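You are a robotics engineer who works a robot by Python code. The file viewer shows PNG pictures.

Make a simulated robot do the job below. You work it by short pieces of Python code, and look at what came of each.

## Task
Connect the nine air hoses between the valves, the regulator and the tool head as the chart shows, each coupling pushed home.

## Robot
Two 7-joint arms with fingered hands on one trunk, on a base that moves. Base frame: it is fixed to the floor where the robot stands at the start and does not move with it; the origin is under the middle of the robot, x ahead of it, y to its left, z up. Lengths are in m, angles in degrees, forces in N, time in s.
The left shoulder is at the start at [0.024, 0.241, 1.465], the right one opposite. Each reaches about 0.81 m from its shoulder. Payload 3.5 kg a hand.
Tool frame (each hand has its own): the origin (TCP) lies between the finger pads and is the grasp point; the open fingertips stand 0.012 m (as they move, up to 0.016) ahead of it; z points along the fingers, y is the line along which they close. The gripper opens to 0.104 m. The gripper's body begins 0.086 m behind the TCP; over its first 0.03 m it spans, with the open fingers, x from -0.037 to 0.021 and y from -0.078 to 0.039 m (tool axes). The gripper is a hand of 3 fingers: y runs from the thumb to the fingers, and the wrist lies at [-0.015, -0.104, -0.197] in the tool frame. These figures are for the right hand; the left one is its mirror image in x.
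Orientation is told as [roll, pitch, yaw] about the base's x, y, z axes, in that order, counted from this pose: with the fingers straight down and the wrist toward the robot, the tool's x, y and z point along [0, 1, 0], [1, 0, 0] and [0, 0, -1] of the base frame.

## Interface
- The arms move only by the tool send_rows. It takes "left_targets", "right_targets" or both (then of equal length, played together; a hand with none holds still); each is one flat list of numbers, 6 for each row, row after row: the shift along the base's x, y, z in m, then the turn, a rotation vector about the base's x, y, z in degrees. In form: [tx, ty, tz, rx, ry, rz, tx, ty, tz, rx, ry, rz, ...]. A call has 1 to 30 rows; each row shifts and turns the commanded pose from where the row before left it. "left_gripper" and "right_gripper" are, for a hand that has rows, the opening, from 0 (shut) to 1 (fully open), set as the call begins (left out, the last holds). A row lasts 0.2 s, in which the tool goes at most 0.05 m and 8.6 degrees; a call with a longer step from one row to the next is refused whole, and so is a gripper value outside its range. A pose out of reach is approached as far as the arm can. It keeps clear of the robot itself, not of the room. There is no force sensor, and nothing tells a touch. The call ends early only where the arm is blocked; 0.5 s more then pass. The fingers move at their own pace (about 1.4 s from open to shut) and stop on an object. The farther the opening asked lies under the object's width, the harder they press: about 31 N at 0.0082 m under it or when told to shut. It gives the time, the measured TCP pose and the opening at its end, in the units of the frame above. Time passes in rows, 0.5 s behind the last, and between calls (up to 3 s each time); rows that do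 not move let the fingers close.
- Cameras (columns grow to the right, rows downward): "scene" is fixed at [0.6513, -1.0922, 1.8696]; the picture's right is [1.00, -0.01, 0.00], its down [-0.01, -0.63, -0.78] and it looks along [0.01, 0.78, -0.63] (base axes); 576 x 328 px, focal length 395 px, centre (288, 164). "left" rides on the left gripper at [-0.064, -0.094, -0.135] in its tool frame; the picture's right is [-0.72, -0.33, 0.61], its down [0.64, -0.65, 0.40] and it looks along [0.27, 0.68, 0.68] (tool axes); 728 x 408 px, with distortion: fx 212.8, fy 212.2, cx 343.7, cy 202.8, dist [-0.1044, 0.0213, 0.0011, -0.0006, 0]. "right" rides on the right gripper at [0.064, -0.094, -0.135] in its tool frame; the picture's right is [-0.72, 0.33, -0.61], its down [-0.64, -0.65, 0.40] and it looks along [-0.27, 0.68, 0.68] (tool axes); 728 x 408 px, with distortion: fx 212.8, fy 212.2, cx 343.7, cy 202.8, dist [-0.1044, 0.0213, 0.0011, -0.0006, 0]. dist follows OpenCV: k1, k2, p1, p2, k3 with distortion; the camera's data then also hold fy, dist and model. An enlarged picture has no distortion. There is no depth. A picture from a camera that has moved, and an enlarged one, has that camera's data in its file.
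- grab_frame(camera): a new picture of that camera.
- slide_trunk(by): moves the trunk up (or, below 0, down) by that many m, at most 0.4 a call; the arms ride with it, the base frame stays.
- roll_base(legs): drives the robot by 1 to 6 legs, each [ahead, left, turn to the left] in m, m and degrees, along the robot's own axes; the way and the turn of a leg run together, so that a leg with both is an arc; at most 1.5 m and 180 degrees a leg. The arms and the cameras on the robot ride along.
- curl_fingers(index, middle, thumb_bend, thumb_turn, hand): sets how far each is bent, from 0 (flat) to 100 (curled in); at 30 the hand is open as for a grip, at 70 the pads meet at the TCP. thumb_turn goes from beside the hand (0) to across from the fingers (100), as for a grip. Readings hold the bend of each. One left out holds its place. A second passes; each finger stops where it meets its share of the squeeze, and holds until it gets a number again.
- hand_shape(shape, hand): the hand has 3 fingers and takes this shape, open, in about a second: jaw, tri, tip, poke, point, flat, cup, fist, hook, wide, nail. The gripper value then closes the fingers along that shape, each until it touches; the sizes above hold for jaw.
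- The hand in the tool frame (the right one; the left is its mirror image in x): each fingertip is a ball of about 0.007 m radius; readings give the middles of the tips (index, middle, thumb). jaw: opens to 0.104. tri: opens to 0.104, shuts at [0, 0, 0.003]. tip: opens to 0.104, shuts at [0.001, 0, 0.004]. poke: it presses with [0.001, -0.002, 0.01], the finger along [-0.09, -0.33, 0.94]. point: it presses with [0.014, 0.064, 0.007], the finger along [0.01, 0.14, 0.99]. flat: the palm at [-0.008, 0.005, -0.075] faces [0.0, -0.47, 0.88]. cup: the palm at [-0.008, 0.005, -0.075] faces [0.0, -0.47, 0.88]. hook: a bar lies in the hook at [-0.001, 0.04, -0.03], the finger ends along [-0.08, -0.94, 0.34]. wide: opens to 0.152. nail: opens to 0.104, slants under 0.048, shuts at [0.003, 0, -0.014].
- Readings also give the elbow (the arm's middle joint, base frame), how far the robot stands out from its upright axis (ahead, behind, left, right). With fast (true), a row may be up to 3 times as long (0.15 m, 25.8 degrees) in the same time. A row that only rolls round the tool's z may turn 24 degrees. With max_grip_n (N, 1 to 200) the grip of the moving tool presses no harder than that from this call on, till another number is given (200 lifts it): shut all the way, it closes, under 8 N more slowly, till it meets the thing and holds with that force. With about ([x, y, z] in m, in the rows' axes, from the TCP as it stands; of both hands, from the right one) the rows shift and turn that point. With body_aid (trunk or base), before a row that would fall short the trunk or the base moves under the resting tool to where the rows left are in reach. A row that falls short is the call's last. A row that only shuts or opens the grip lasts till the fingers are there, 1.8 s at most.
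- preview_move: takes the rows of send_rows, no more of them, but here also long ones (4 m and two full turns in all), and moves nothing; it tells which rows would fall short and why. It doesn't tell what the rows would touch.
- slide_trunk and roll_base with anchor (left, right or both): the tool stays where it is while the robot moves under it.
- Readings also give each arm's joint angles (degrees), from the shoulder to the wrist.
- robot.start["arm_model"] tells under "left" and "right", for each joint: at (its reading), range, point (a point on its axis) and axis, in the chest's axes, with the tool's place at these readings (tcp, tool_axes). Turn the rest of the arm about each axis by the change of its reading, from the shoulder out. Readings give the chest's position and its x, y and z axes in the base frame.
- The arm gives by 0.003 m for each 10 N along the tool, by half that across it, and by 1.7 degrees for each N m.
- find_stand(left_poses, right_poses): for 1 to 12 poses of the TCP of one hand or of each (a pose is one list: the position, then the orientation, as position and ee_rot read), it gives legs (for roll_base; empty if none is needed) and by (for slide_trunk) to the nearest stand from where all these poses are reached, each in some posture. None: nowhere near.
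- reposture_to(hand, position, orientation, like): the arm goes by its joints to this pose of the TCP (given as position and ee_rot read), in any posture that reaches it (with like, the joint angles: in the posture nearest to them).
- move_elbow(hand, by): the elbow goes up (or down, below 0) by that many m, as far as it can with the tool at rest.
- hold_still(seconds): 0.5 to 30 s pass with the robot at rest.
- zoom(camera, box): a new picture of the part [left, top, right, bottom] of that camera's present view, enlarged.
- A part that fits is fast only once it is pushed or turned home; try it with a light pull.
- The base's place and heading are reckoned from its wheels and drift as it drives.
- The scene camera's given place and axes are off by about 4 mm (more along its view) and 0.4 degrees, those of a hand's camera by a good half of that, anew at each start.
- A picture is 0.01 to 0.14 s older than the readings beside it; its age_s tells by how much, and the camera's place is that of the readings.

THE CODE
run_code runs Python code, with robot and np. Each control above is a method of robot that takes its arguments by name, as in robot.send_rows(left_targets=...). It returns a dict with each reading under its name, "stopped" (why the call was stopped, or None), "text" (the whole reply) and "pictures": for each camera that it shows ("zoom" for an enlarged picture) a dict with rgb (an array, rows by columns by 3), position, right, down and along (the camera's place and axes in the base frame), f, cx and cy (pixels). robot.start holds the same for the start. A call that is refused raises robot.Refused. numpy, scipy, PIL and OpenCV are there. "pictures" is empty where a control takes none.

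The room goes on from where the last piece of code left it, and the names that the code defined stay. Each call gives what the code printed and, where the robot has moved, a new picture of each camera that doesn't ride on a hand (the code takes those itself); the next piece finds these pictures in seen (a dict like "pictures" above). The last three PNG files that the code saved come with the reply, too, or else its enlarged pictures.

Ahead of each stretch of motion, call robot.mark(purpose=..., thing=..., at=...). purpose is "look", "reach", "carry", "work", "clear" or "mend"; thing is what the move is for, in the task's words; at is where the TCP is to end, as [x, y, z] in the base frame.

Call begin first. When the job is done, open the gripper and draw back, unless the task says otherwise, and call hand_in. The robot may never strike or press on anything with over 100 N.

Request:
begin()

```text
The code runs in /workdir/runs/start0.
time_s: 0.0
left_position: [0.3836, 0.2345, 1.1807]
left_ee_rot: [-0.1, 0.0, -0.1]
left_finger_gap: 0.1036
left_shape: jaw
left_bend: [30.0, 30.0, 30.0, 97.0]
left_fingertips: [[-0.0058, 0.0576, 0.0024], [0.0115, 0.0585, 0.0042], [0.0008, -0.0589, 0.0027]]
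left_joint angles: [9.1, 18.3, -7.3, 136.1, 12.7, -104.4, 18.7]
left_elbow: [0.0956, 0.3303, 1.1841]
right_position: [0.4155, -0.4758, 1.2183]
right_ee_rot: [0.1, 0.0, 0.0]
right_finger_gap: 0.1032
right_shape: jaw
right_bend: [30.0, 30.0, 30.0, 97.0]
right_fingertips: [[0.0054, 0.058, 0.0031], [-0.0107, 0.0588, 0.0044], [0.0006, -0.0595, 0.0022]]
right_joint angles: [8.9, 43.8, 23.3, 108.9, 48.4, -90.9, -2.6]
right_elbow: [0.0781, -0.4554, 1.2618]
trunk travel left (down, up): [-0.559, 0.195]
robot x, y, heading: [-0.0008, 0.0002, 0.1]
stands out: [0.491, 0.24, 0.393, 0.546]
chest position: [0.0031, -0.0003, 1.4657]
chest axes: [[0.9999, 0.0, -0.0104], [0.0, 1.0, 0.0], [0.0104, 0.0, 0.9999]]
at 0 s; pictures: scene
```

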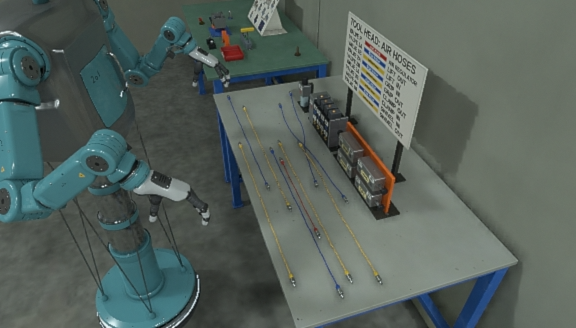

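```python
from PIL import Image
import json
print(robot.start.keys())
print({k:v for k,v in robot.start.items() if k not in('pictures','text')})
def save(p,name,scale=1):
    im=Image.fromarray(p['rgb'])
    if scale!=1: im=im.resize((int(im.width*scale),int(im.height*scale)),Image.LANCZOS)
    im.save(name)
def info(p): return {k:v for k,v in p.items() if k!='rgb'}
r=robot.zoom(camera='scene',box=[330,0,450,160]); p=r['pictures']['zoom']; print(p['rgb'].shape,info(p)); save(p,'a.png')
r=robot.grab_frame(camera='left'); p=r['pictures']['left']; print(info(p)); save(p,'b.png',2)
r=robot.grab_frame(camera='right'); p=r['pictures']['right']; print(info(p)); save(p,'c.png',2)
```

```text
dict_keys(['stopped', 'text', 'time_s', 'left_position', 'left_ee_rot', 'left_finger_gap', 'left_shape', 'left_bend', 'left_fingertips', 'left_joint angles', 'left_elbow', 'right_position', 'right_ee_rot', 'right_finger_gap', 'right_shape', 'right_bend', 'right_fingertips', 'right_joint angles', 'right_elbow', 'trunk travel left (down, up)', 'robot x, y, heading', 'stands out', 'chest position', 'chest axes', 'pictures', 'arm_model'])
{'stopped': None, 'time_s': 0.0, 'left_position': [0.3836, 0.2345, 1.1807], 'left_ee_rot': [-0.1, 0.0, -0.1], 'left_finger_gap': 0.1036, 'left_shape': 'jaw', 'left_bend': [30.0, 30.0, 30.0, 97.0], 'left_fingertips': [[-0.0058, 0.0576, 0.0024], [0.0115, 0.0585, 0.0042], [0.0008, -0.0589, 0.0027]], 'left_joint angles': [9.1, 18.3, -7.3, 136.1, 12.7, -104.4, 18.7], 'left_elbow': [0.0956, 0.3303, 1.1841], 'right_position': [0.4155, -0.4758, 1.2183], 'right_ee_rot': [0.1, 0.0, 0.0], 'right_finger_gap': 0.1032, 'right_shape': 'jaw', 'right_bend': [30.0, 30.0, 30.0, 97.0], 'right_fingertips': [[0.0054, 0.058, 0.0031], [-0.0107, 0.0588, 0.0044], [0.0006, -0.0595, 0.0022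]], 'right_joint angles': [8.9, 43.8, 23.3, 108.9, 48.4, -90.9, -2.6], 'right_elbow': [0.0781, -0.4554, 1.2618], 'trunk travel left (down, up)': [-0.559, 0.195], 'robot x, y, heading': [-0.0008, 0.0002, 0.1], 'stands out': [0.491, 0.24, 0.393, 0.546], 'chest position': [0.0031, -0.0003, 1.4657], 'chest axes': [[0.9999, 0.0, -0.0104], [0.0, 1.0, 0.0], [0.0104, 0.0, 0.9999]], 'arm_model': {'left': {'at': [9.06, 18.32, -7.3, 136.11, 12.71, -104.37, 18.68], 'range': [[-66.0, 170.0], [-23.0, 147.0], [-147.0, 147.0], [2.0, 144.0], [-164.0, 164.0], [-115.0, 115.0], [-172.0, 172.0]], 'point': [[0.02, 0.1735, 0.0], [0.02, 0.2405, 0.0], [0.0335, 0.269, -0.0848], [0.0934, 0.3319, -0.2794], [0.1681, 0.308, -0.2282], [0.277, 0.2493, -0.085], [0.3106, 0.2493, -0.1286]], 'axis': [[0.0, -1.0, 0.0], [0.9875, 0.0, 0.1574], [-0.1494, -0.3144, 0.9375], [-0.0764, -0.9416, -0.3279], [-0.5757, 0.3102, -0.7565], [-0.2537, -0.9473, -0.1954], [-0.6101, 0.0, 0.7923]], 'slides': [False, False, False, False, False, False, False], 'tcp': [0.3835, 0.2342, -0.2812], 'tool_axes': [[-0.0001, 1.0, 0.0], [0.9999, 0.0001, 0.0104], [0.0104, 0.0, -0.9999]]}, 'right': {'at': [8.9, 43.81, 23.26, 108.91, 48.39, -90.85, -2.59], 'range': [[-66.0, 170.0], [-23.0, 147.0], [-147.0, 147.0], [2.0, 144.0], [-164.0, 164.0], [-115.0, 115.0], [-172.0, 172.0]], 'point': [[0.02, -0.1735, 0.0], [0.02, -0.2405, 0.0], [0.0301, -0.3032, -0.0645], [0.0785, -0.4575, -0.2032], [0.1593, -0.483, -0.1634], [0.3075, -0.4916, -0.0458], [0.341, -0.4915, -0.0894]], 'axis': [[0.0, -1.0, 0.0], [-0.988, 0.0, -0.1548], [0.1117, -0.6923, -0.713], [-0.4885, -0.663, 0.5672], [0.7825, -0.0452, 0.621], [-0.0357, -0.999, -0.0278], [0.6099, 0.0003, -0.7925]], 'slides': [False, False, False, False, False, False, False], 'tcp': [0.4139, -0.4764, -0.242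], 'tool_axes': [[-0.0001, 1.0, 0.0003], [0.9999, 0.0001, 0.0102], [0.0102, 0.0003, -0.9999]]}}}
(328, 576, 3) {'position': array([ 0.6513, -1.0922,  1.8696]), 'right': array([ 0.9999, -0.0127,  0.    ]), 'down': array([-0.008 , -0.6319, -0.775 ]), 'along': array([ 0.0099,  0.775 , -0.6319]), 'f': 808.8, 'cx': 78.9, 'cy': 336.2, 'age_s': 0.033}
{'position': array([0.2895, 0.1702, 1.3149]), 'right': array([-0.3266, -0.7191, -0.6133]), 'down': array([-0.6529,  0.6409, -0.4037]), 'along': array([ 0.6834,  0.2686, -0.6788]), 'f': 212.8, 'cx': 343.7, 'cy': 202.8, 'fy': 212.2, 'dist': array([-0.1044,  0.0213,  0.0011, -0.0006,  0.    ]), 'model': 'radial', 'age_s': 0.034}
{'position': array([ 0.3203, -0.4115,  1.3544]), 'right': array([ 0.3264, -0.7186,  0.614 ]), 'down': array([-0.6525, -0.6413, -0.4036]), 'along': array([ 0.6838, -0.2689, -0.6782]), 'f': 212.8, 'cx': 343.7, 'cy': 202.8, 'fy': 212.2, 'dist': array([-0.1044,  0.0213,  0.0011, -0.0006,  0.    ]), 'model': 'radial', 'age_s': 0.026}
at 0 s; pictures: a.png, b.png, c.png
```

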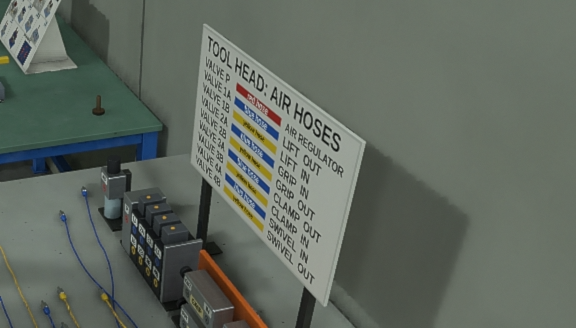

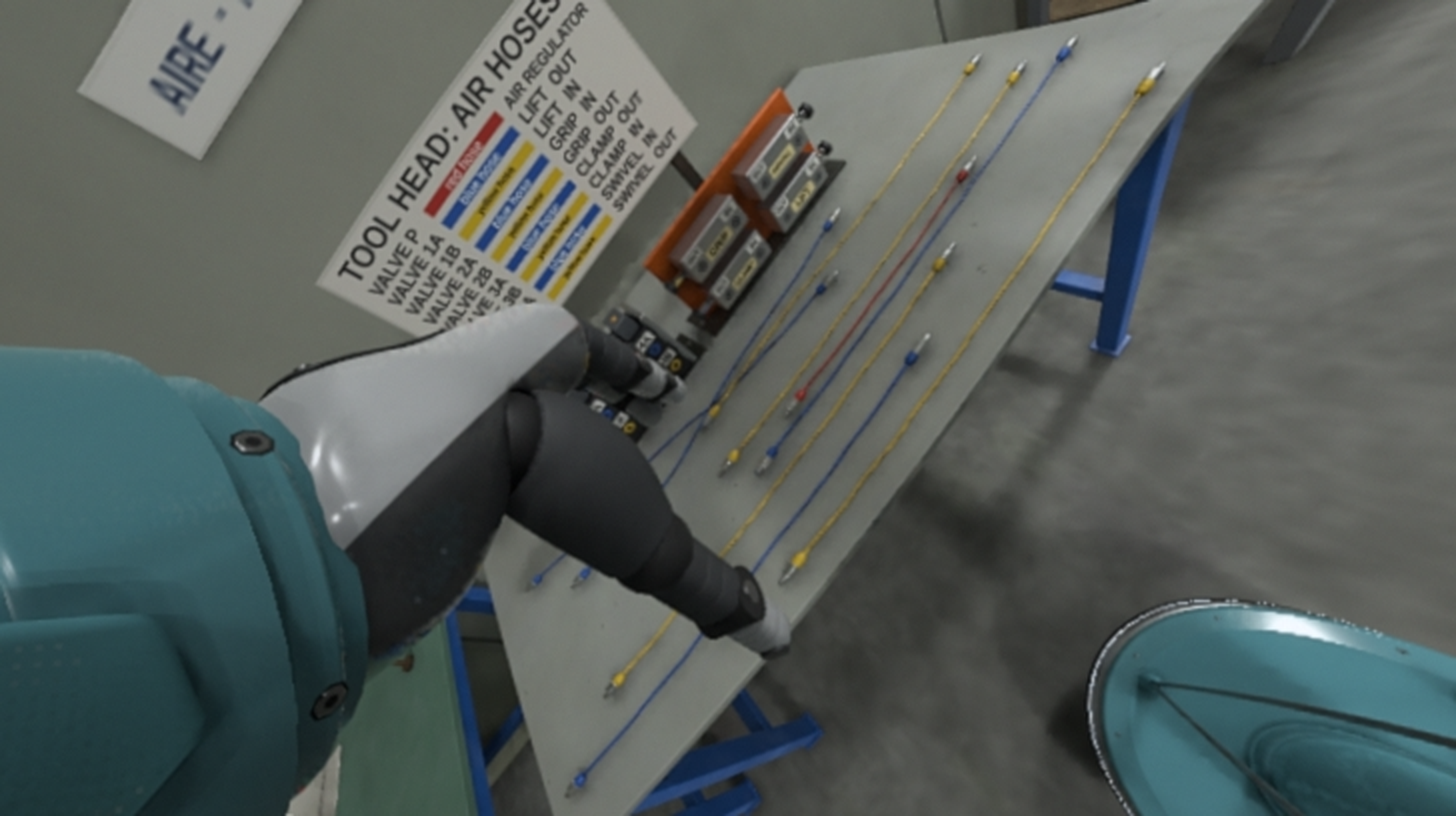

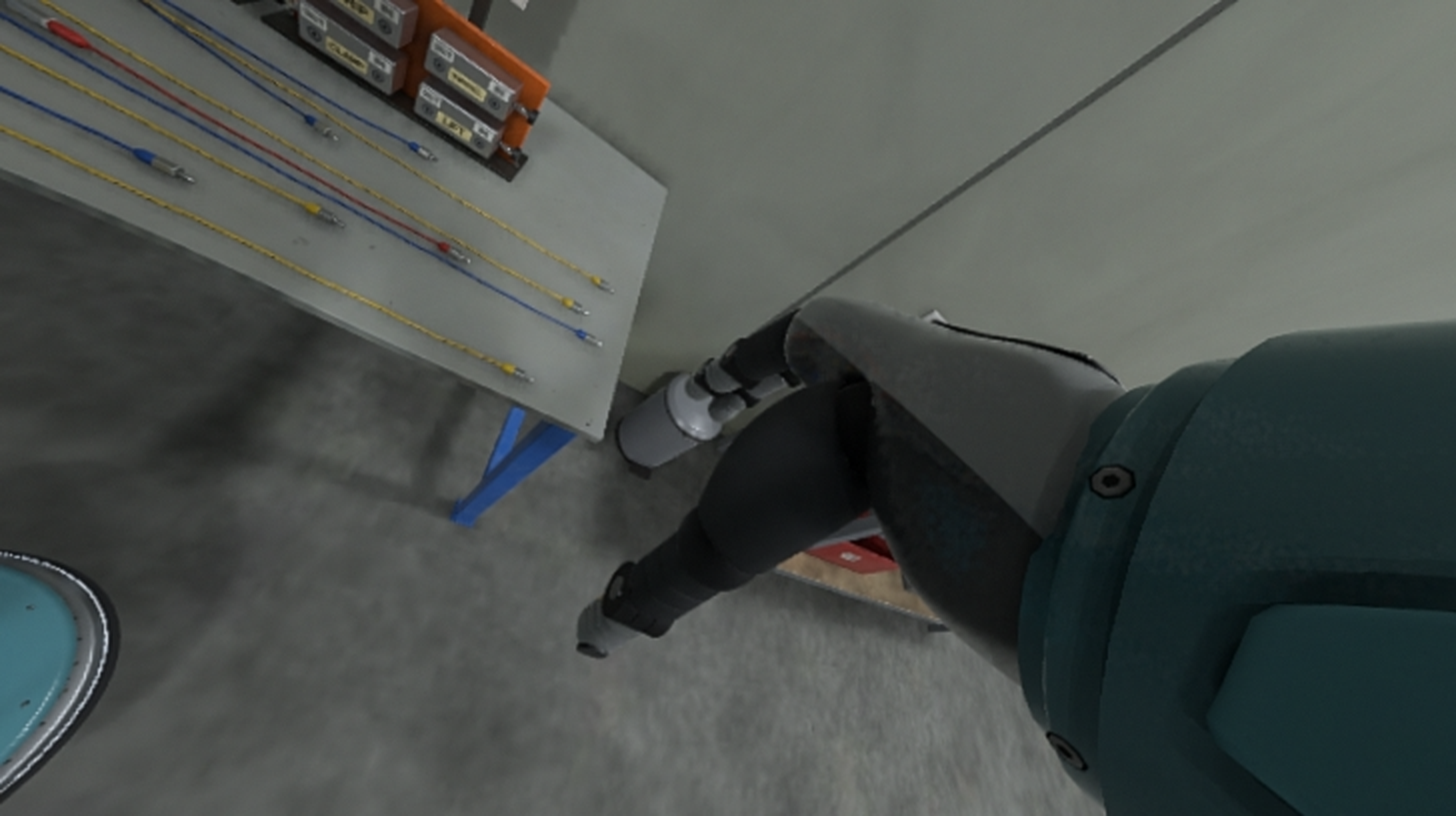

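```python
def Z(cam,box,name=None,scale=2):
    r=robot.zoom(camera=cam,box=[float(b) for b in box]); p=r['pictures']['zoom']
    if name: save(p,name,scale)
    return p
pa=Z('left',[150,0,360,170],'a.png'); print(pa['rgb'].shape,info(pa))
pb=Z('left',[310,40,440,170],'b.png')
pc=Z('right',[130,0,290,95],'c.png')
```

```text
(409, 728, 3) {'position': array([0.2895, 0.1702, 1.3149]), 'right': array([-0.3266, -0.7191, -0.6133]), 'down': array([-0.6529,  0.6409, -0.4037]), 'along': array([ 0.6834,  0.2686, -0.6788]), 'f': 432.9, 'cx': 571.3, 'cy': 475.9, 'age_s': 0.034}
at 0 s; pictures: a.png, b.png, c.png
```

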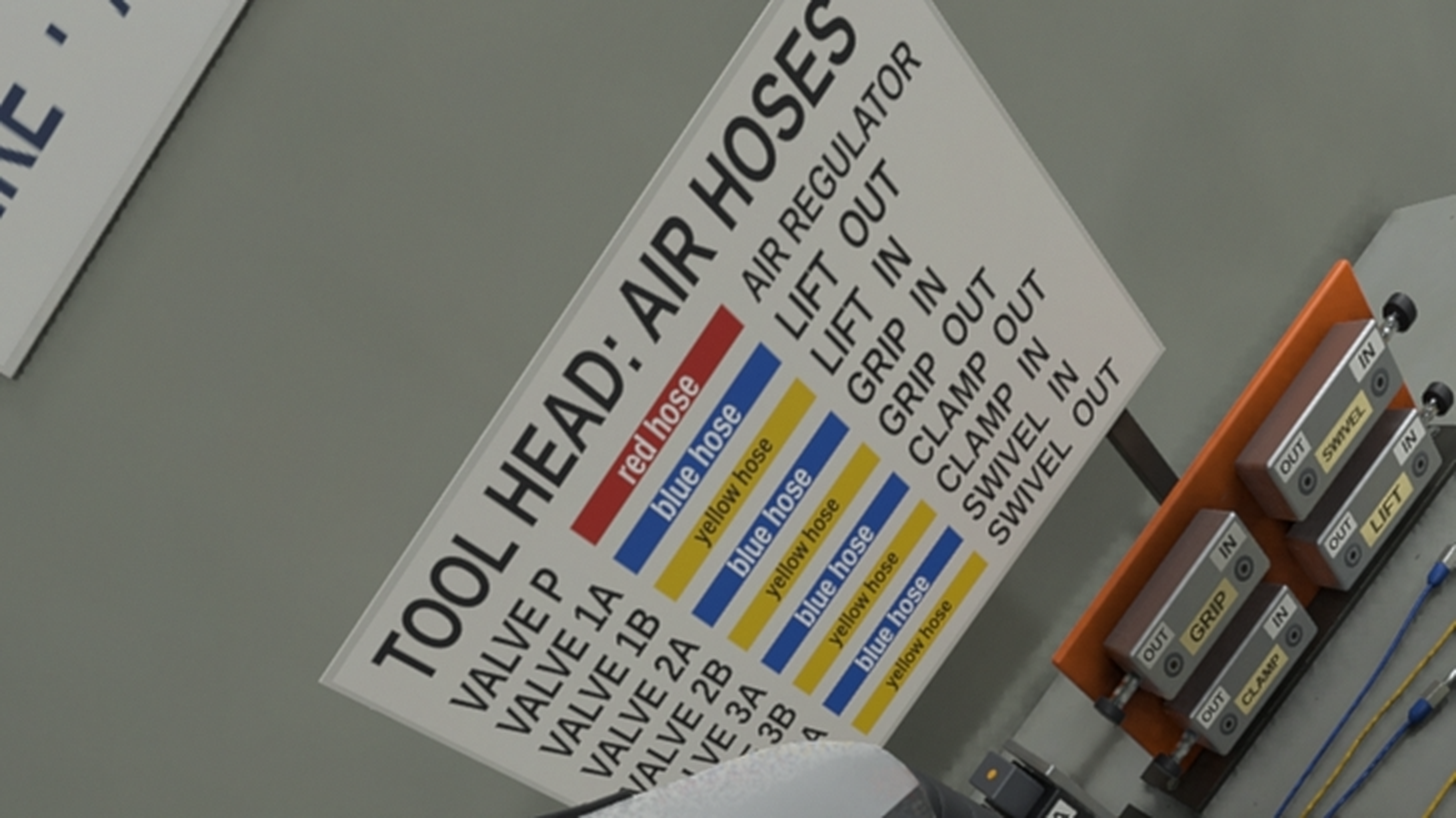

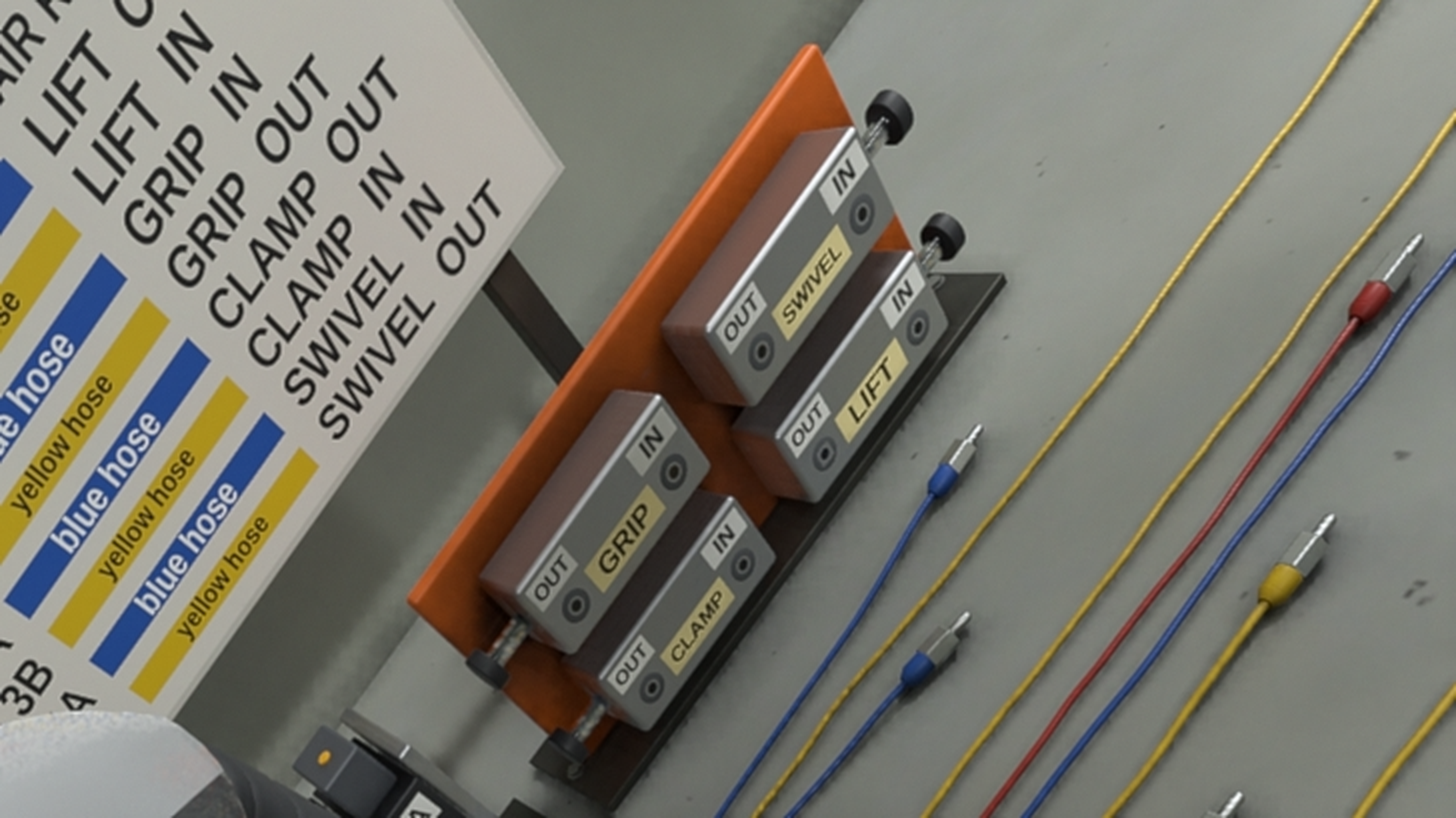

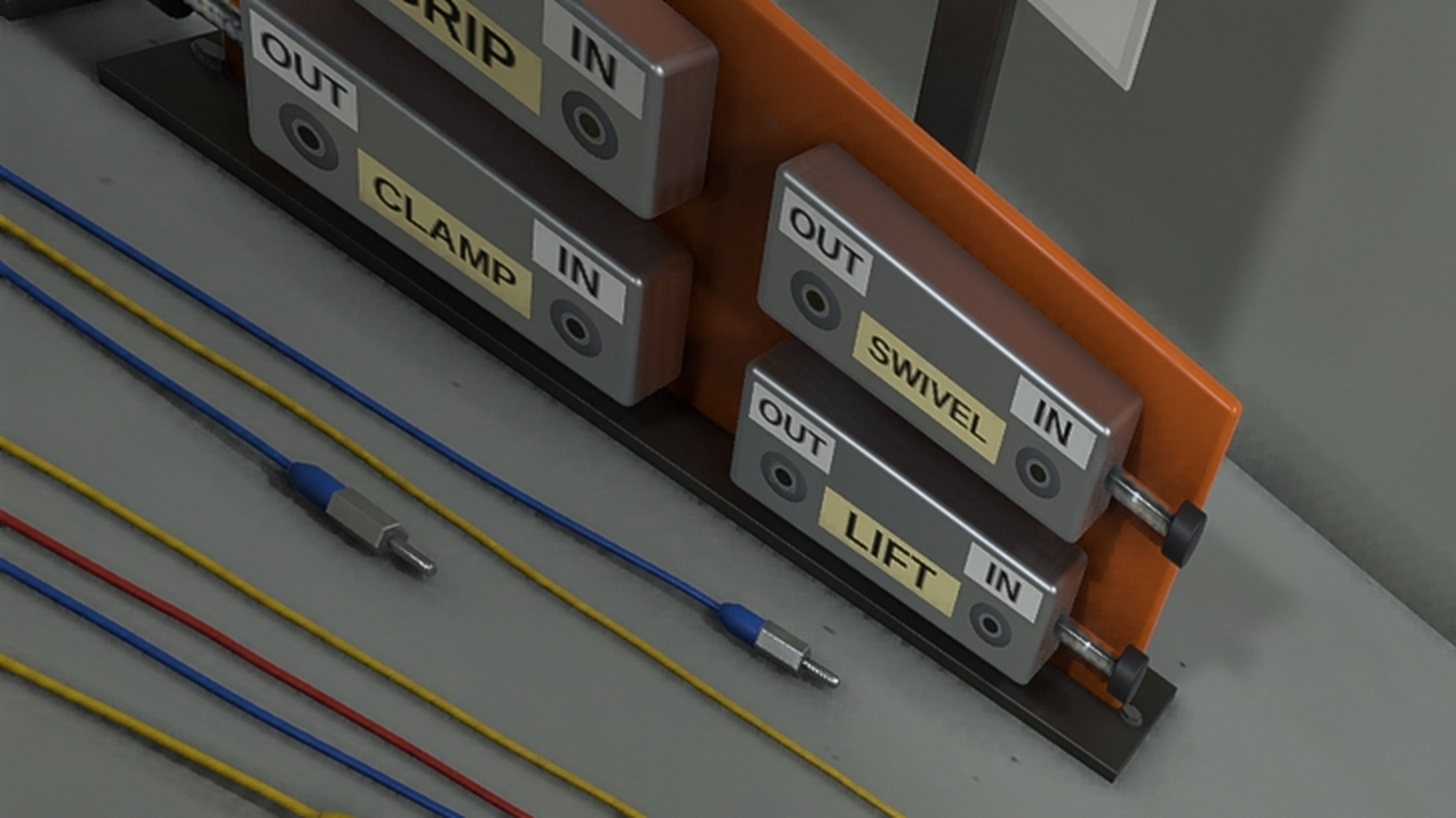

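```python
pa=Z('scene',[275,75,375,150],'a.png',2.5); print(pa['rgb'].shape,info(pa))
pb=Z('scene',[305,115,415,225],'b.png',2.5)
pc=Z('scene',[200,75,420,310],'c.png',2.5)
```

```text
(328, 576, 3) {'position': array([ 0.6513, -1.0922,  1.8696]), 'right': array([ 0.9999, -0.0127,  0.    ]), 'down': array([-0.008 , -0.6319, -0.775 ]), 'along': array([ 0.0099,  0.775 , -0.6319]), 'f': 1725.5, 'cx': 126.2, 'cy': 389.2, 'age_s': 0.033}
at 0 s; pictures: a.png, b.png, c.png
```

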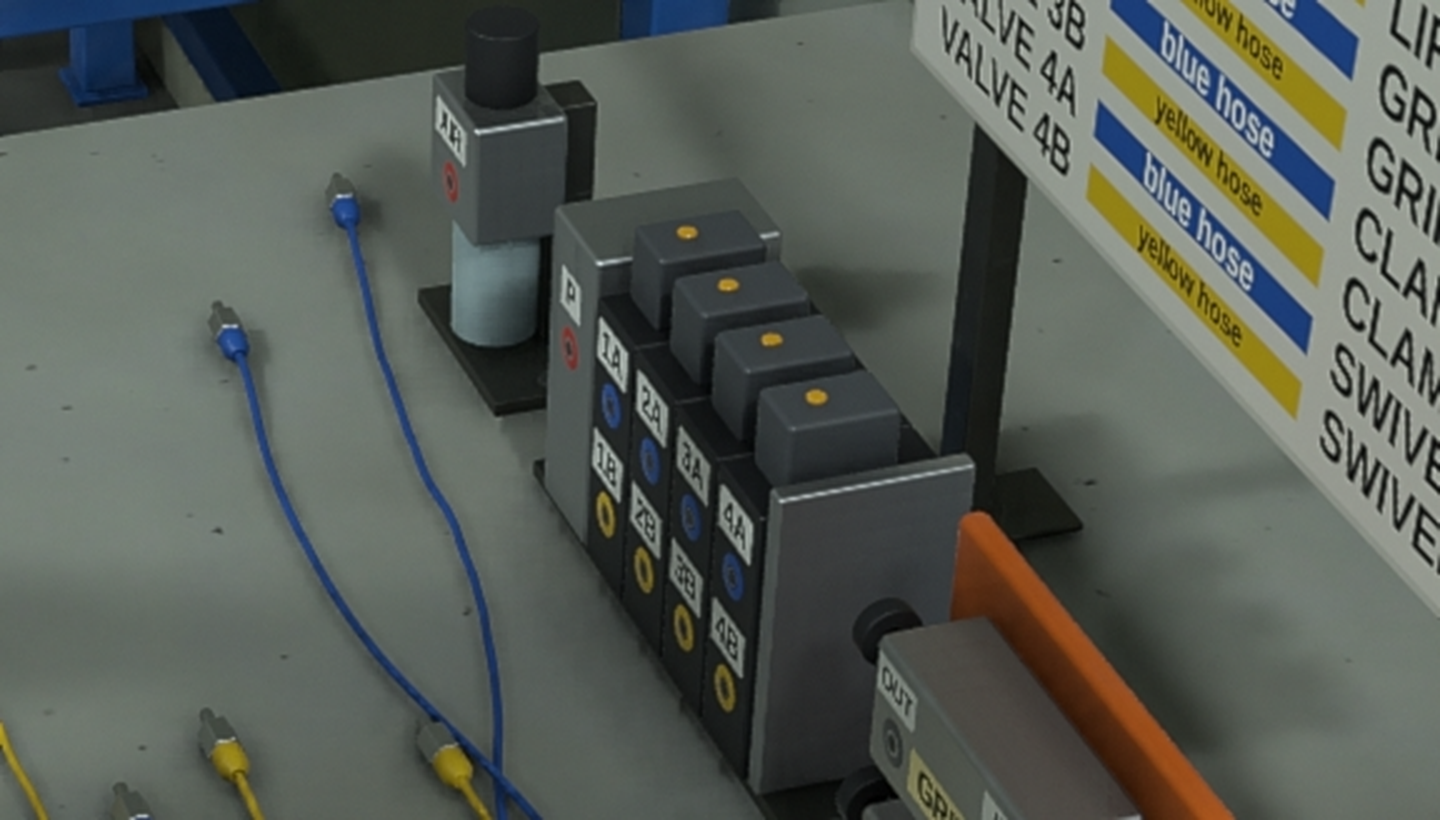

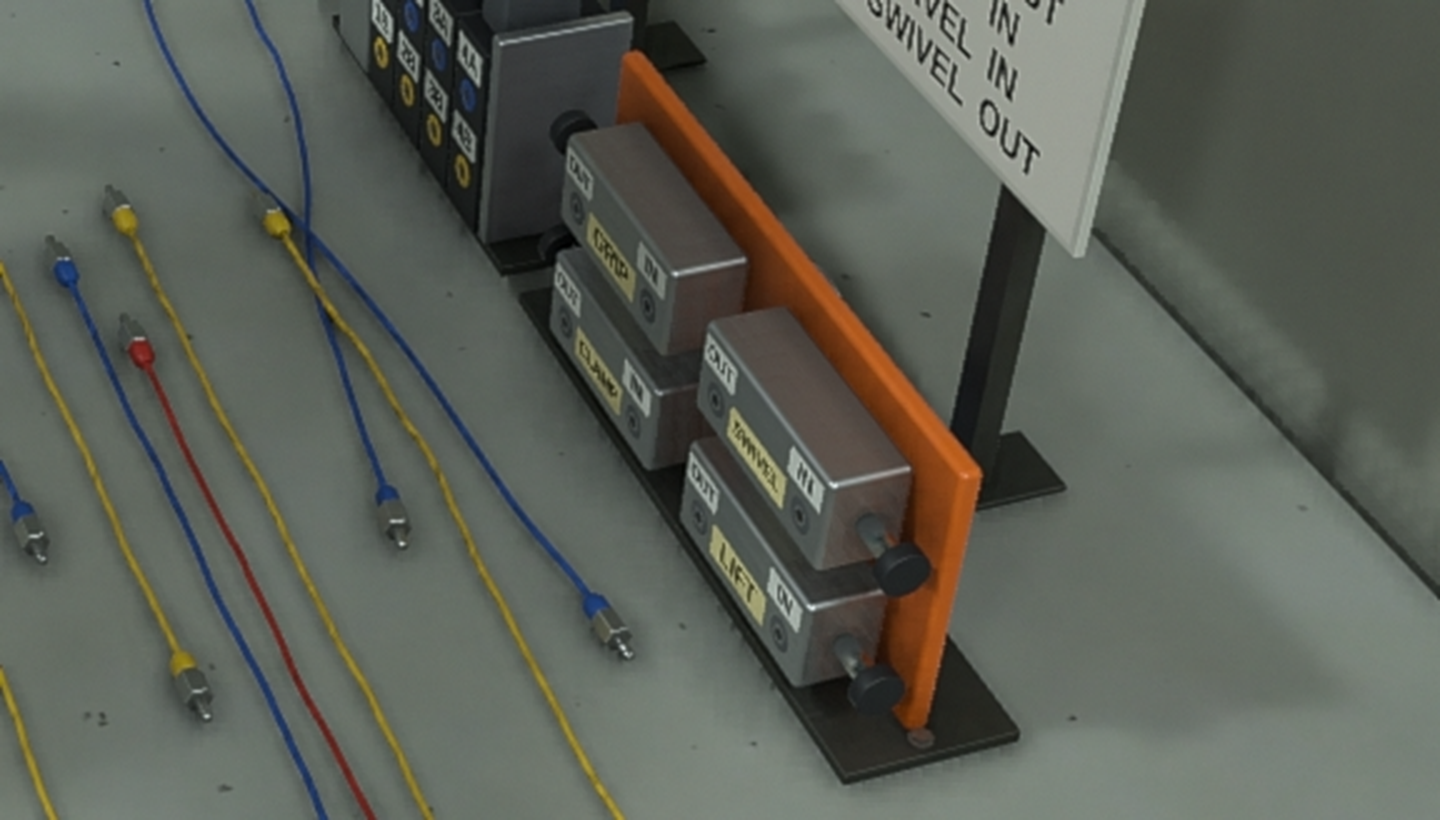

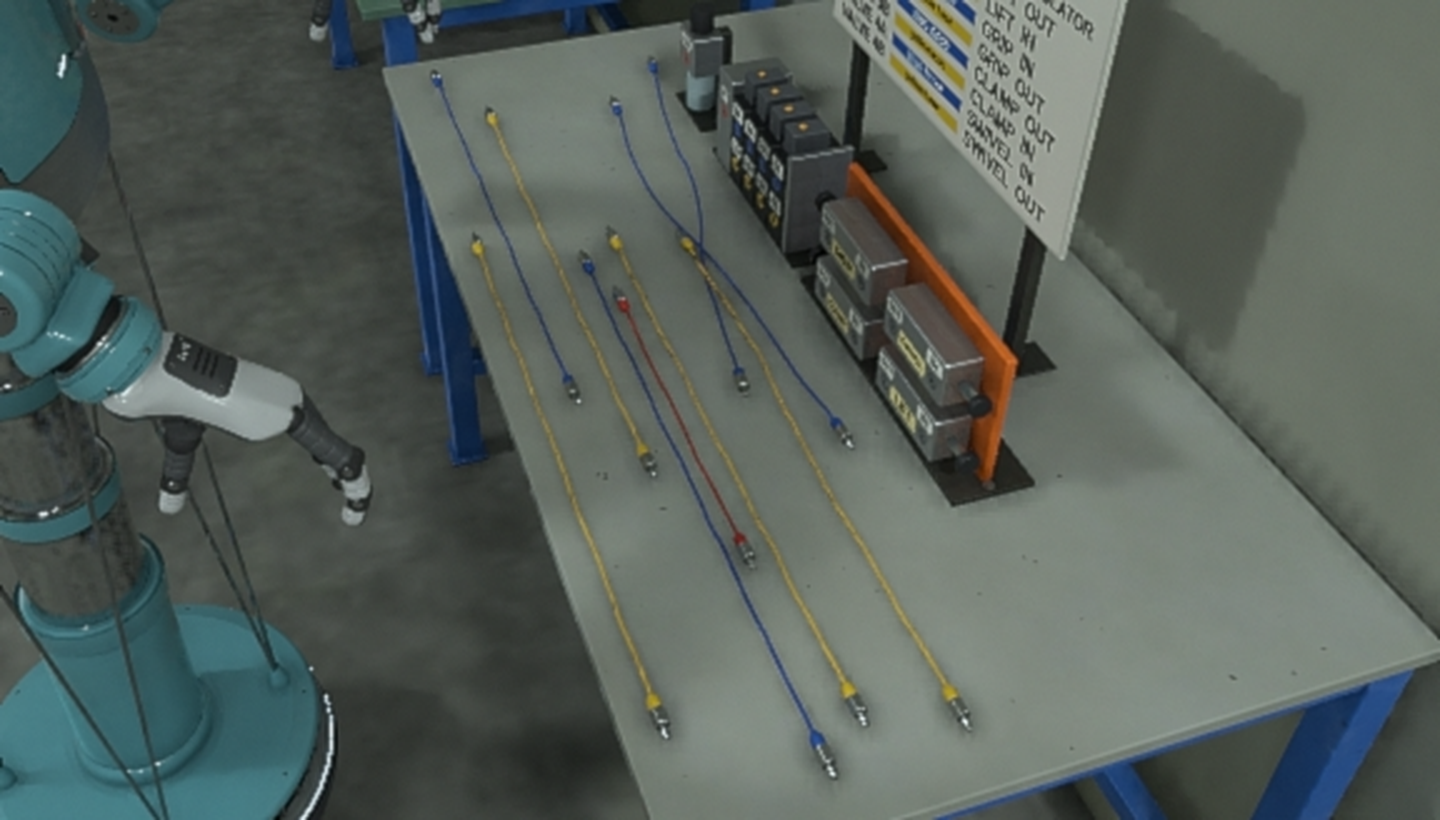

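```python
import cv2
from scipy.spatial.transform import Rotation as Rot
from scipy.optimize import least_squares
np.set_printoptions(precision=4,suppress=True,linewidth=160)
def ray(p,u,v,scale=1):
    # pixel in the saved (scaled) picture
    u=(u+0.5)/scale-0.5; v=(v+0.5)/scale-0.5
    if 'dist' in p:
        K=np.array([[p['f'],0,p['cx']],[0,p['fy'],p['cy']],[0,0,1.]])
        x,y=cv2.undistortPointsIter(np.array([[[u,v]]],float),K,np.array(p['dist'],float),None,None,(3,100,1e-9))[0,0]
    else:
        x=(u-p['cx'])/p['f']; y=(v-p['cy'])/p['f']
    d=x*np.array(p['right'])+y*np.array(p['down'])+np.array(p['along'])
    return np.array(p['position'],float),d/np.linalg.norm(d)
def proj(p,X,scale=1):
    X=np.atleast_2d(np.array(X,float))-np.array(p['position'])
    z=X@np.array(p['along']); x=X@np.array(p['right'])/z; y=X@np.array(p['down'])/z
    if 'dist' in p:
        k1,k2,p1,p2,k3=p['dist']; r2=x*x+y*y; k=1+k1*r2+k2*r2*r2
        xd=x*k+2*p1*x*y+p2*(r2+2*x*x); yd=y*k+p1*(r2+2*y*y)+2*p2*x*y
        u=xd*p['f']+p['cx']; v=yd*p['fy']+p['cy']
    else: u=x*p['f']+p['cx']; v=y*p['f']+p['cy']
    return np.squeeze(np.stack([(u+.5)*scale-.5,(v+.5)*scale-.5],1))
def tri(rays):
    A=np.zeros((3,3));b=np.zeros(3)
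    for o,d in rays:
        M=np.eye(3)-np.outer(d,d);A+=M;b+=M@o
    X=np.linalg.solve(A,b)
    return X,[round(float(np.linalg.norm(np.cross(X-o,d))*1000),1) for o,d in rays]
def onz(r,z):
    o,d=r; return o+d*(z-o[2])/d[2]
S1,S2,S3=pa,pb,pc
L1=Z('left',[310,40,440,170]); R1=Z('right',[130,0,290,95])
obs={'GRIP_OUT':[(S2,577,209,2.5),(L1,576,605,2)],
'GRIP_IN':[(S2,648,307,2.5),(L1,673,471,2),(R1,591,125,2)],
'CLAMP_OUT':[(S2,566,324,2.5),(L1,652,688,2),(R1,310,136,2)],
'CLAMP_IN':[(S2,633,422,2.5),(L1,744,565,2),(R1,575,327,2)],
'SWIVEL_OUT':[(S2,716,400,2.5),(L1,761,352,2),(R1,816,300,2)],
'SWIVEL_IN':[(S2,800,515,2.5),(L1,862,214,2),(R1,1038,472,2)],
'LIFT_OUT':[(S2,699,516,2.5),(L1,824,454,2),(R1,784,476,2)],
'LIFT_IN':[(S2,779,635,2.5),(L1,918,328,2),(R1,990,625,2)],
'basecorner':[(S2,845,778,2.5),(L1,1005,274,2),(R1,1114,773,2)],
'tipB':[(S2,627,654,2.5),(L1,979,427,2),(R1,836,682,2)],
'tipB2':[(S2,403,543,2.5),(L1,967,615,2),(R1,432,570,2)],
}
for k,o in obs.items():
    print(k,*tri([ray(*a) for a in o]))
pa=Z('left',[250,130,400,250],'a.png',2)
pb=Z('left',[240,250,420,408],'b.png',2)
pc=Z('left',[400,0,620,200],'c.png',2)
L2,L3,L4=pa,pb,pc
```

```text
GRIP_OUT [0.8808 0.1888 0.9353] [2.8, 2.8]
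GRIP_IN [0.9065 0.104  0.9378] [5.2, 0.7, 4.7]
CLAMP_OUT [0.8805 0.1904 0.8596] [6.1, 0.8, 5.4]
CLAMP_IN [0.9062 0.1046 0.8594] [5.2, 0.2, 5.1]
SWIVEL_OUT [0.93   0.0284 0.9371] [4.5, 0.1, 4.4]
SWIVEL_IN [ 0.9565 -0.0575  0.9368] [3.9, 0.5, 4.3]
LIFT_OUT [0.9304 0.0289 0.8592] [4.5, 0.3, 4.4]
LIFT_IN [ 0.957  -0.0571  0.8579] [4.4, 0.5, 4.6]
basecorner [ 0.9815 -0.1222  0.8252] [4.2, 1.1, 5.0]
tipB [ 0.888  -0.0394  0.8277] [4.2, 0.5, 3.9]
tipB2 [0.7812 0.0442 0.8275] [4.1, 0.4, 3.9]
at 0 s; pictures: a.png, b.png, c.png
```

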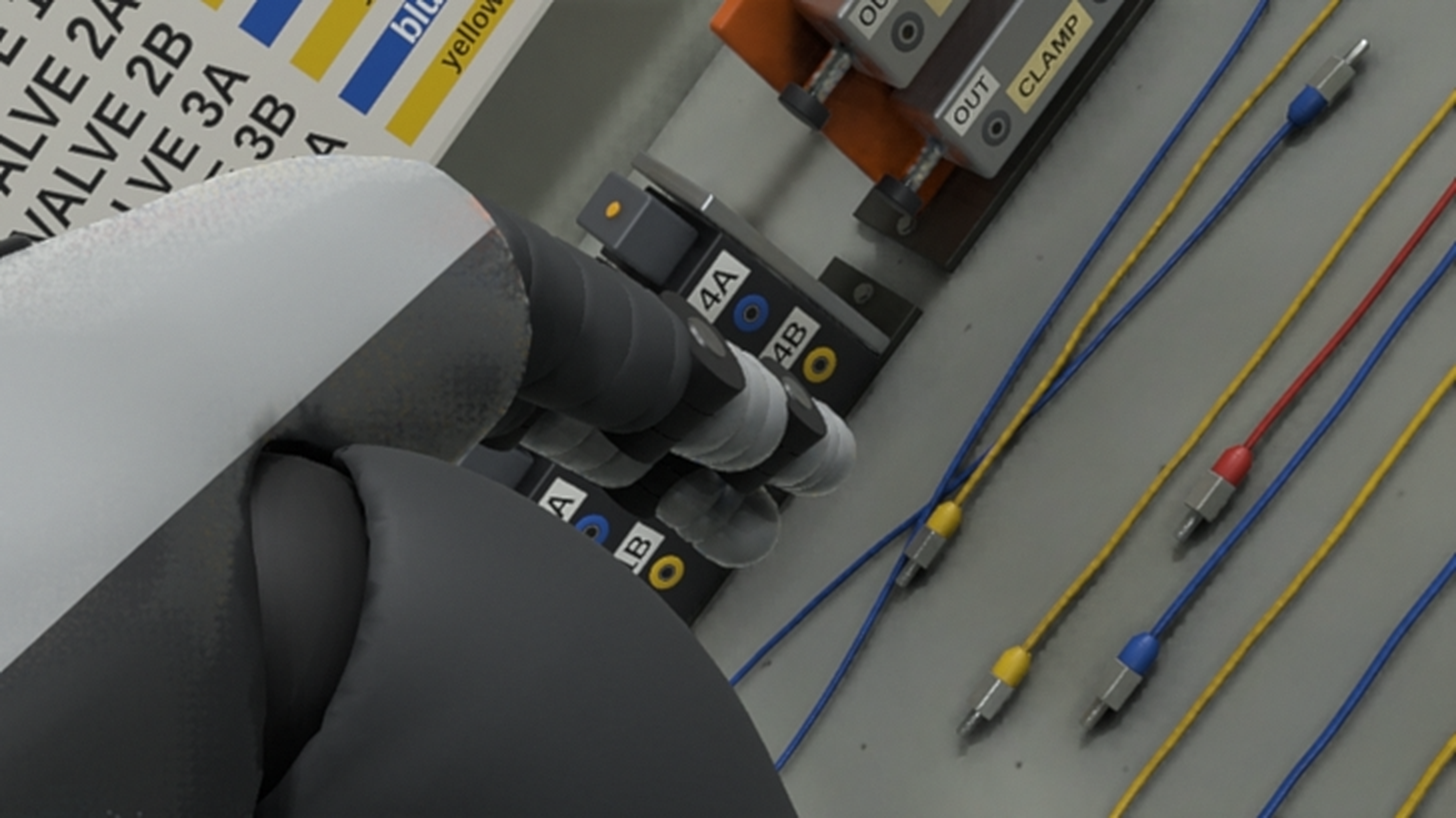

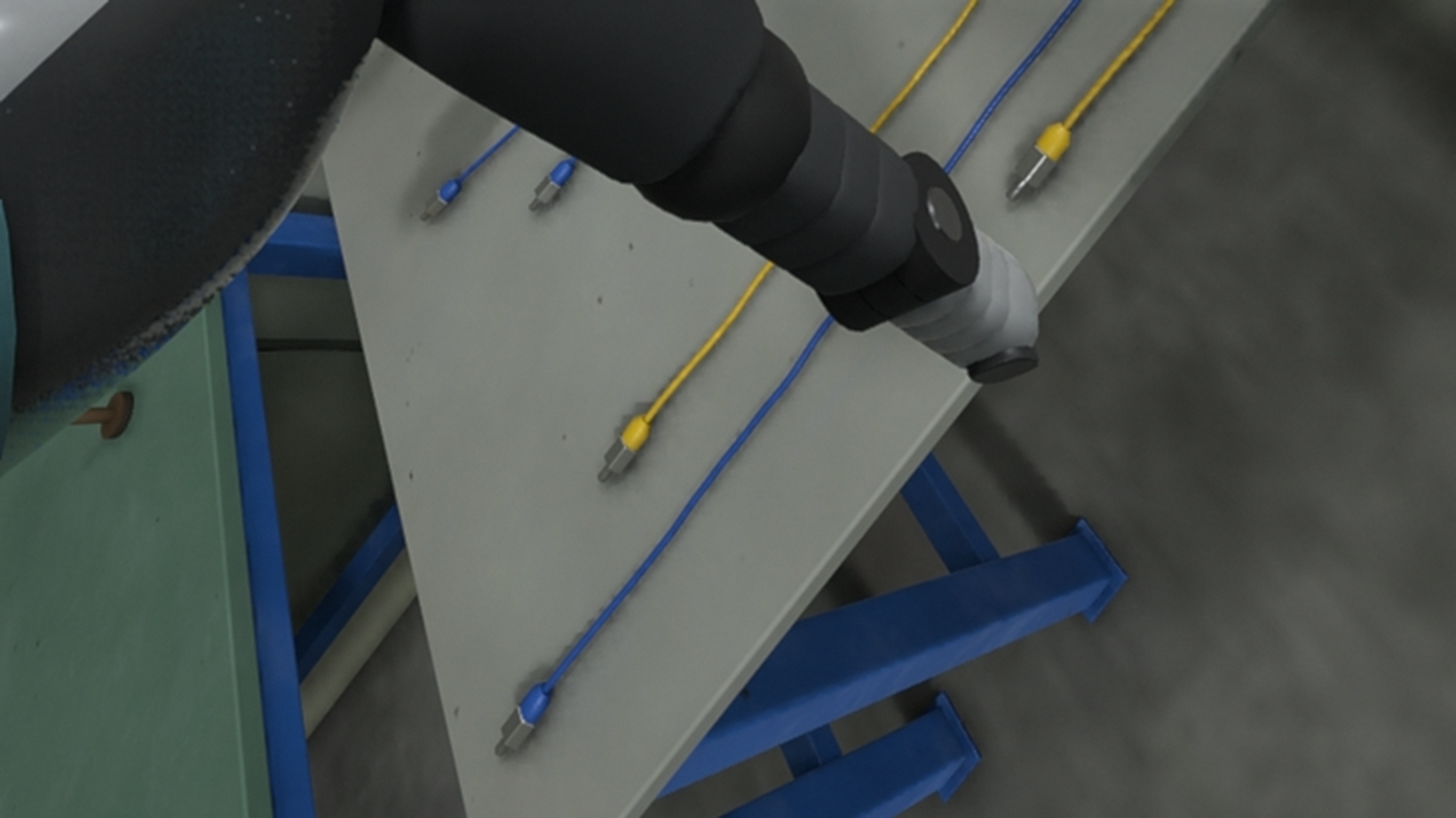

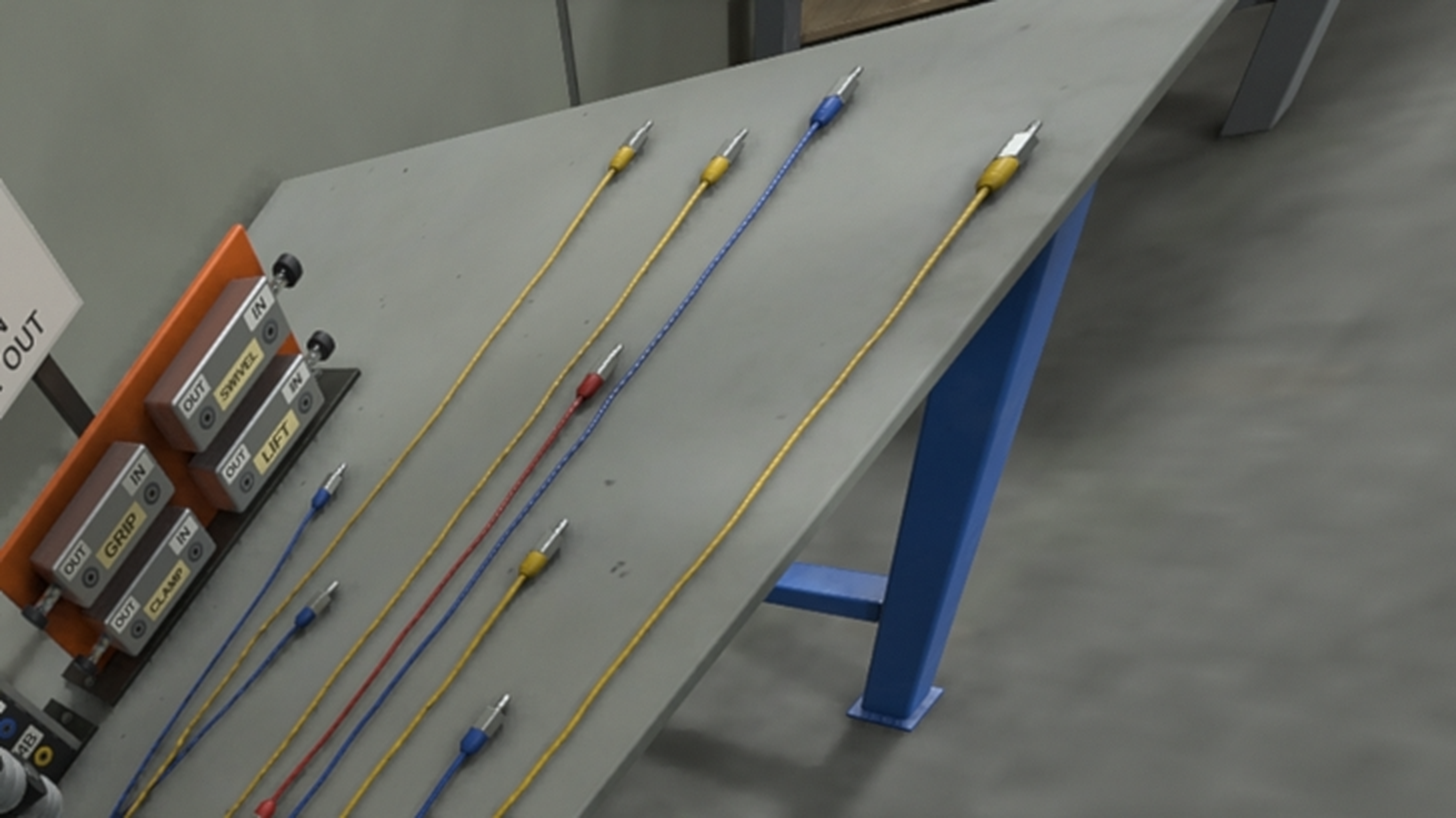

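```python
obs.update({'4A':[(S1,732,577,2.5),(L2,751,313,2)],'4B':[(S1,724,688,2.5),(L2,820,365,2)],
'1A':[(S1,611,405,2.5),(L2,591,531,2)],'1B':[(S1,605,514,2.5),(L2,666,572,2)]})
P0={}
for k,o in obs.items():
    X,e=tri([ray(*a) for a in o]); P0[k]=X
    if k[0] in '14': print(k,X,e)
d=P0['1B']-P0['LIFT_IN']; th=np.arctan2(d[1],d[0])-np.pi/2; print(np.degrees(th))
d=P0['CLAMP_OUT']-P0['LIFT_IN']; print(np.degrees(np.arctan2(d[1],d[0])-np.pi/2))
d=P0['1B']-P0['4B']; print(np.degrees(np.arctan2(d[1],d[0])-np.pi/2))
th=np.radians(17.2)
U=np.array([np.cos(th),np.sin(th),0]);V=np.array([-np.sin(th),np.cos(th),0])
def T(X): X=np.array(X); return np.array([X@U,X@V,X[2]])
for k in P0: print(k,T(P0[k]))
zt=0.828
hs={'Y1':((475,236),(666,735)),'B1':((435,73),(577,400)),'Y2':((489,109),(653,474)),'B2':((584,252),(834,776)),'R':((617,288),(753,565)),'Y3':((611,229),(865,722)),'Y4':((682,232),(967,727)),'B3':((613,98),(850,445)),'B4':((652,58),(744,391))}
for k,(a,b) in hs.items():
    A=T(onz(ray(S3,*a,2.5),zt));B=T(onz(ray(S3,*b,2.5),zt)); print(k,A,B,np.linalg.norm(A-B))
for n,px in {'cornerFL':(385,69),'front2':(650,818),'cornerBR':(1438,650),'back':(1075,225)}.items(): print(n,T(onz(ray(S3,*px,2.5),0.82)))
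def onu(r,u):
    o,d=r; return o+d*(u-o@U)/(d@U)
for n,px in {'P':(569,346),'AIR':(450,183),'1A':(611,405),'2A':(650,461),'3A':(691,517),'4A':(732,577),'1B':(605,514),'2B':(644,570),'3B':(684,628),'4B':(724,688),'Ptop':(556,207),'endtop':(775,495),'coil4':(790,428)}.items(): print(n,T(onu(ray(S1,*px,2.5),0.899)))
```

```text
4A [0.8359 0.3331 0.913 ] [3.6, 3.6]
4B [0.8362 0.3336 0.8586] [3.5, 3.5]
1A [0.7961 0.4608 0.9143] [3.8, 3.8]
1B [0.7964 0.4619 0.8598] [4.3, 4.3]
17.196253971437674
17.164680806394763
17.25059992952578
GRIP_OUT [ 0.8973 -0.0801  0.9353]
GRIP_IN [ 0.8967 -0.1687  0.9378]
CLAMP_OUT [ 0.8975 -0.0785  0.8596]
CLAMP_IN [ 0.8966 -0.168   0.8594]
SWIVEL_OUT [ 0.8969 -0.2479  0.9371]
SWIVEL_IN [ 0.8967 -0.3378  0.9368]
LIFT_OUT [ 0.8974 -0.2475  0.8592]
LIFT_IN [ 0.8973 -0.3375  0.8579]
basecorner [ 0.9015 -0.407   0.8252]
tipB [ 0.8366 -0.3002  0.8277]
tipB2 [ 0.7593 -0.1888  0.8275]
4A [0.897 0.071 0.913]
4B [0.8975 0.0714 0.8586]
1A [0.8967 0.2048 0.9143]
1B [0.8974 0.2058 0.8598]
Y1 [0.5333 0.1917 0.828 ] [ 0.5313 -0.5809  0.828 ] 0.772612647669409
B1 [0.5667 0.6226 0.828 ] [ 0.5738 -0.1458  0.828 ] 0.7684154405179592
Y2 [0.6211 0.494  0.828 ] [ 0.6186 -0.2796  0.828 ] 0.7735514026237209
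B2 [0.6569 0.1157 0.828 ] [ 0.6539 -0.6625  0.828 ] 0.7781439358057082
R [0.675  0.0325 0.828 ] [ 0.6731 -0.4263  0.828 ] 0.45883205923858106
Y3 [0.7038 0.1527 0.828 ] [ 0.7015 -0.6222  0.828 ] 0.7748608654737877
Y4 [0.7889 0.1182 0.828 ] [ 0.7841 -0.6542  0.828 ] 0.7724545382803095
B3 [0.8025 0.4683 0.828 ] [ 0.8325 -0.3037  0.828 ] 0.7725589642256406
B4 [0.8951 0.5653 0.828 ] [ 0.7555 -0.1891  0.828 ] 0.7671857936165448
cornerFL [0.498  0.6727 0.82  ]
front2 [ 0.4951 -0.6469  0.82  ]
cornerBR [ 1.2428 -0.7103  0.82  ]
back [ 1.2864 -0.0148  0.82  ]
P [0.899  0.2639 0.9047]
AIR [0.899  0.4188 0.9025]
1A [0.899  0.2134 0.9047]
2A [0.899  0.1682 0.9042]
3A [0.899  0.1226 0.9049]
4A [0.899  0.0784 0.9039]
1B [0.899  0.2139 0.8497]
2B [0.899  0.1679 0.8502]
3B [0.899  0.1223 0.8504]
4B [0.899  0.0783 0.8498]
Ptop [0.899  0.2856 0.9607]
endtop [0.899  0.0443 0.9636]
coil4 [0.899  0.0358 0.9988]
at 0 s; pictures: none, as the robot has not moved
```

```python
Hs=Z('scene',[120,165,230,230],'a.png',2.5)
Hl=Z('scene',[165,30,260,90],'b.png',2.5)
Rp=Z('right',[50,60,110,105],'c.png',2)
print(info(Rp))
```

```text
{'position': array([ 0.3203, -0.4115,  1.3544]), 'right': array([ 0.3264, -0.7186,  0.614 ]), 'down': array([-0.6525, -0.6413, -0.4036]), 'along': array([ 0.6838, -0.2689, -0.6782]), 'f': 1644.3, 'cx': 2683.9, 'cy': 1273.3, 'age_s': 0.026}
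at 0 s; pictures: a.png, b.png, c.png
```

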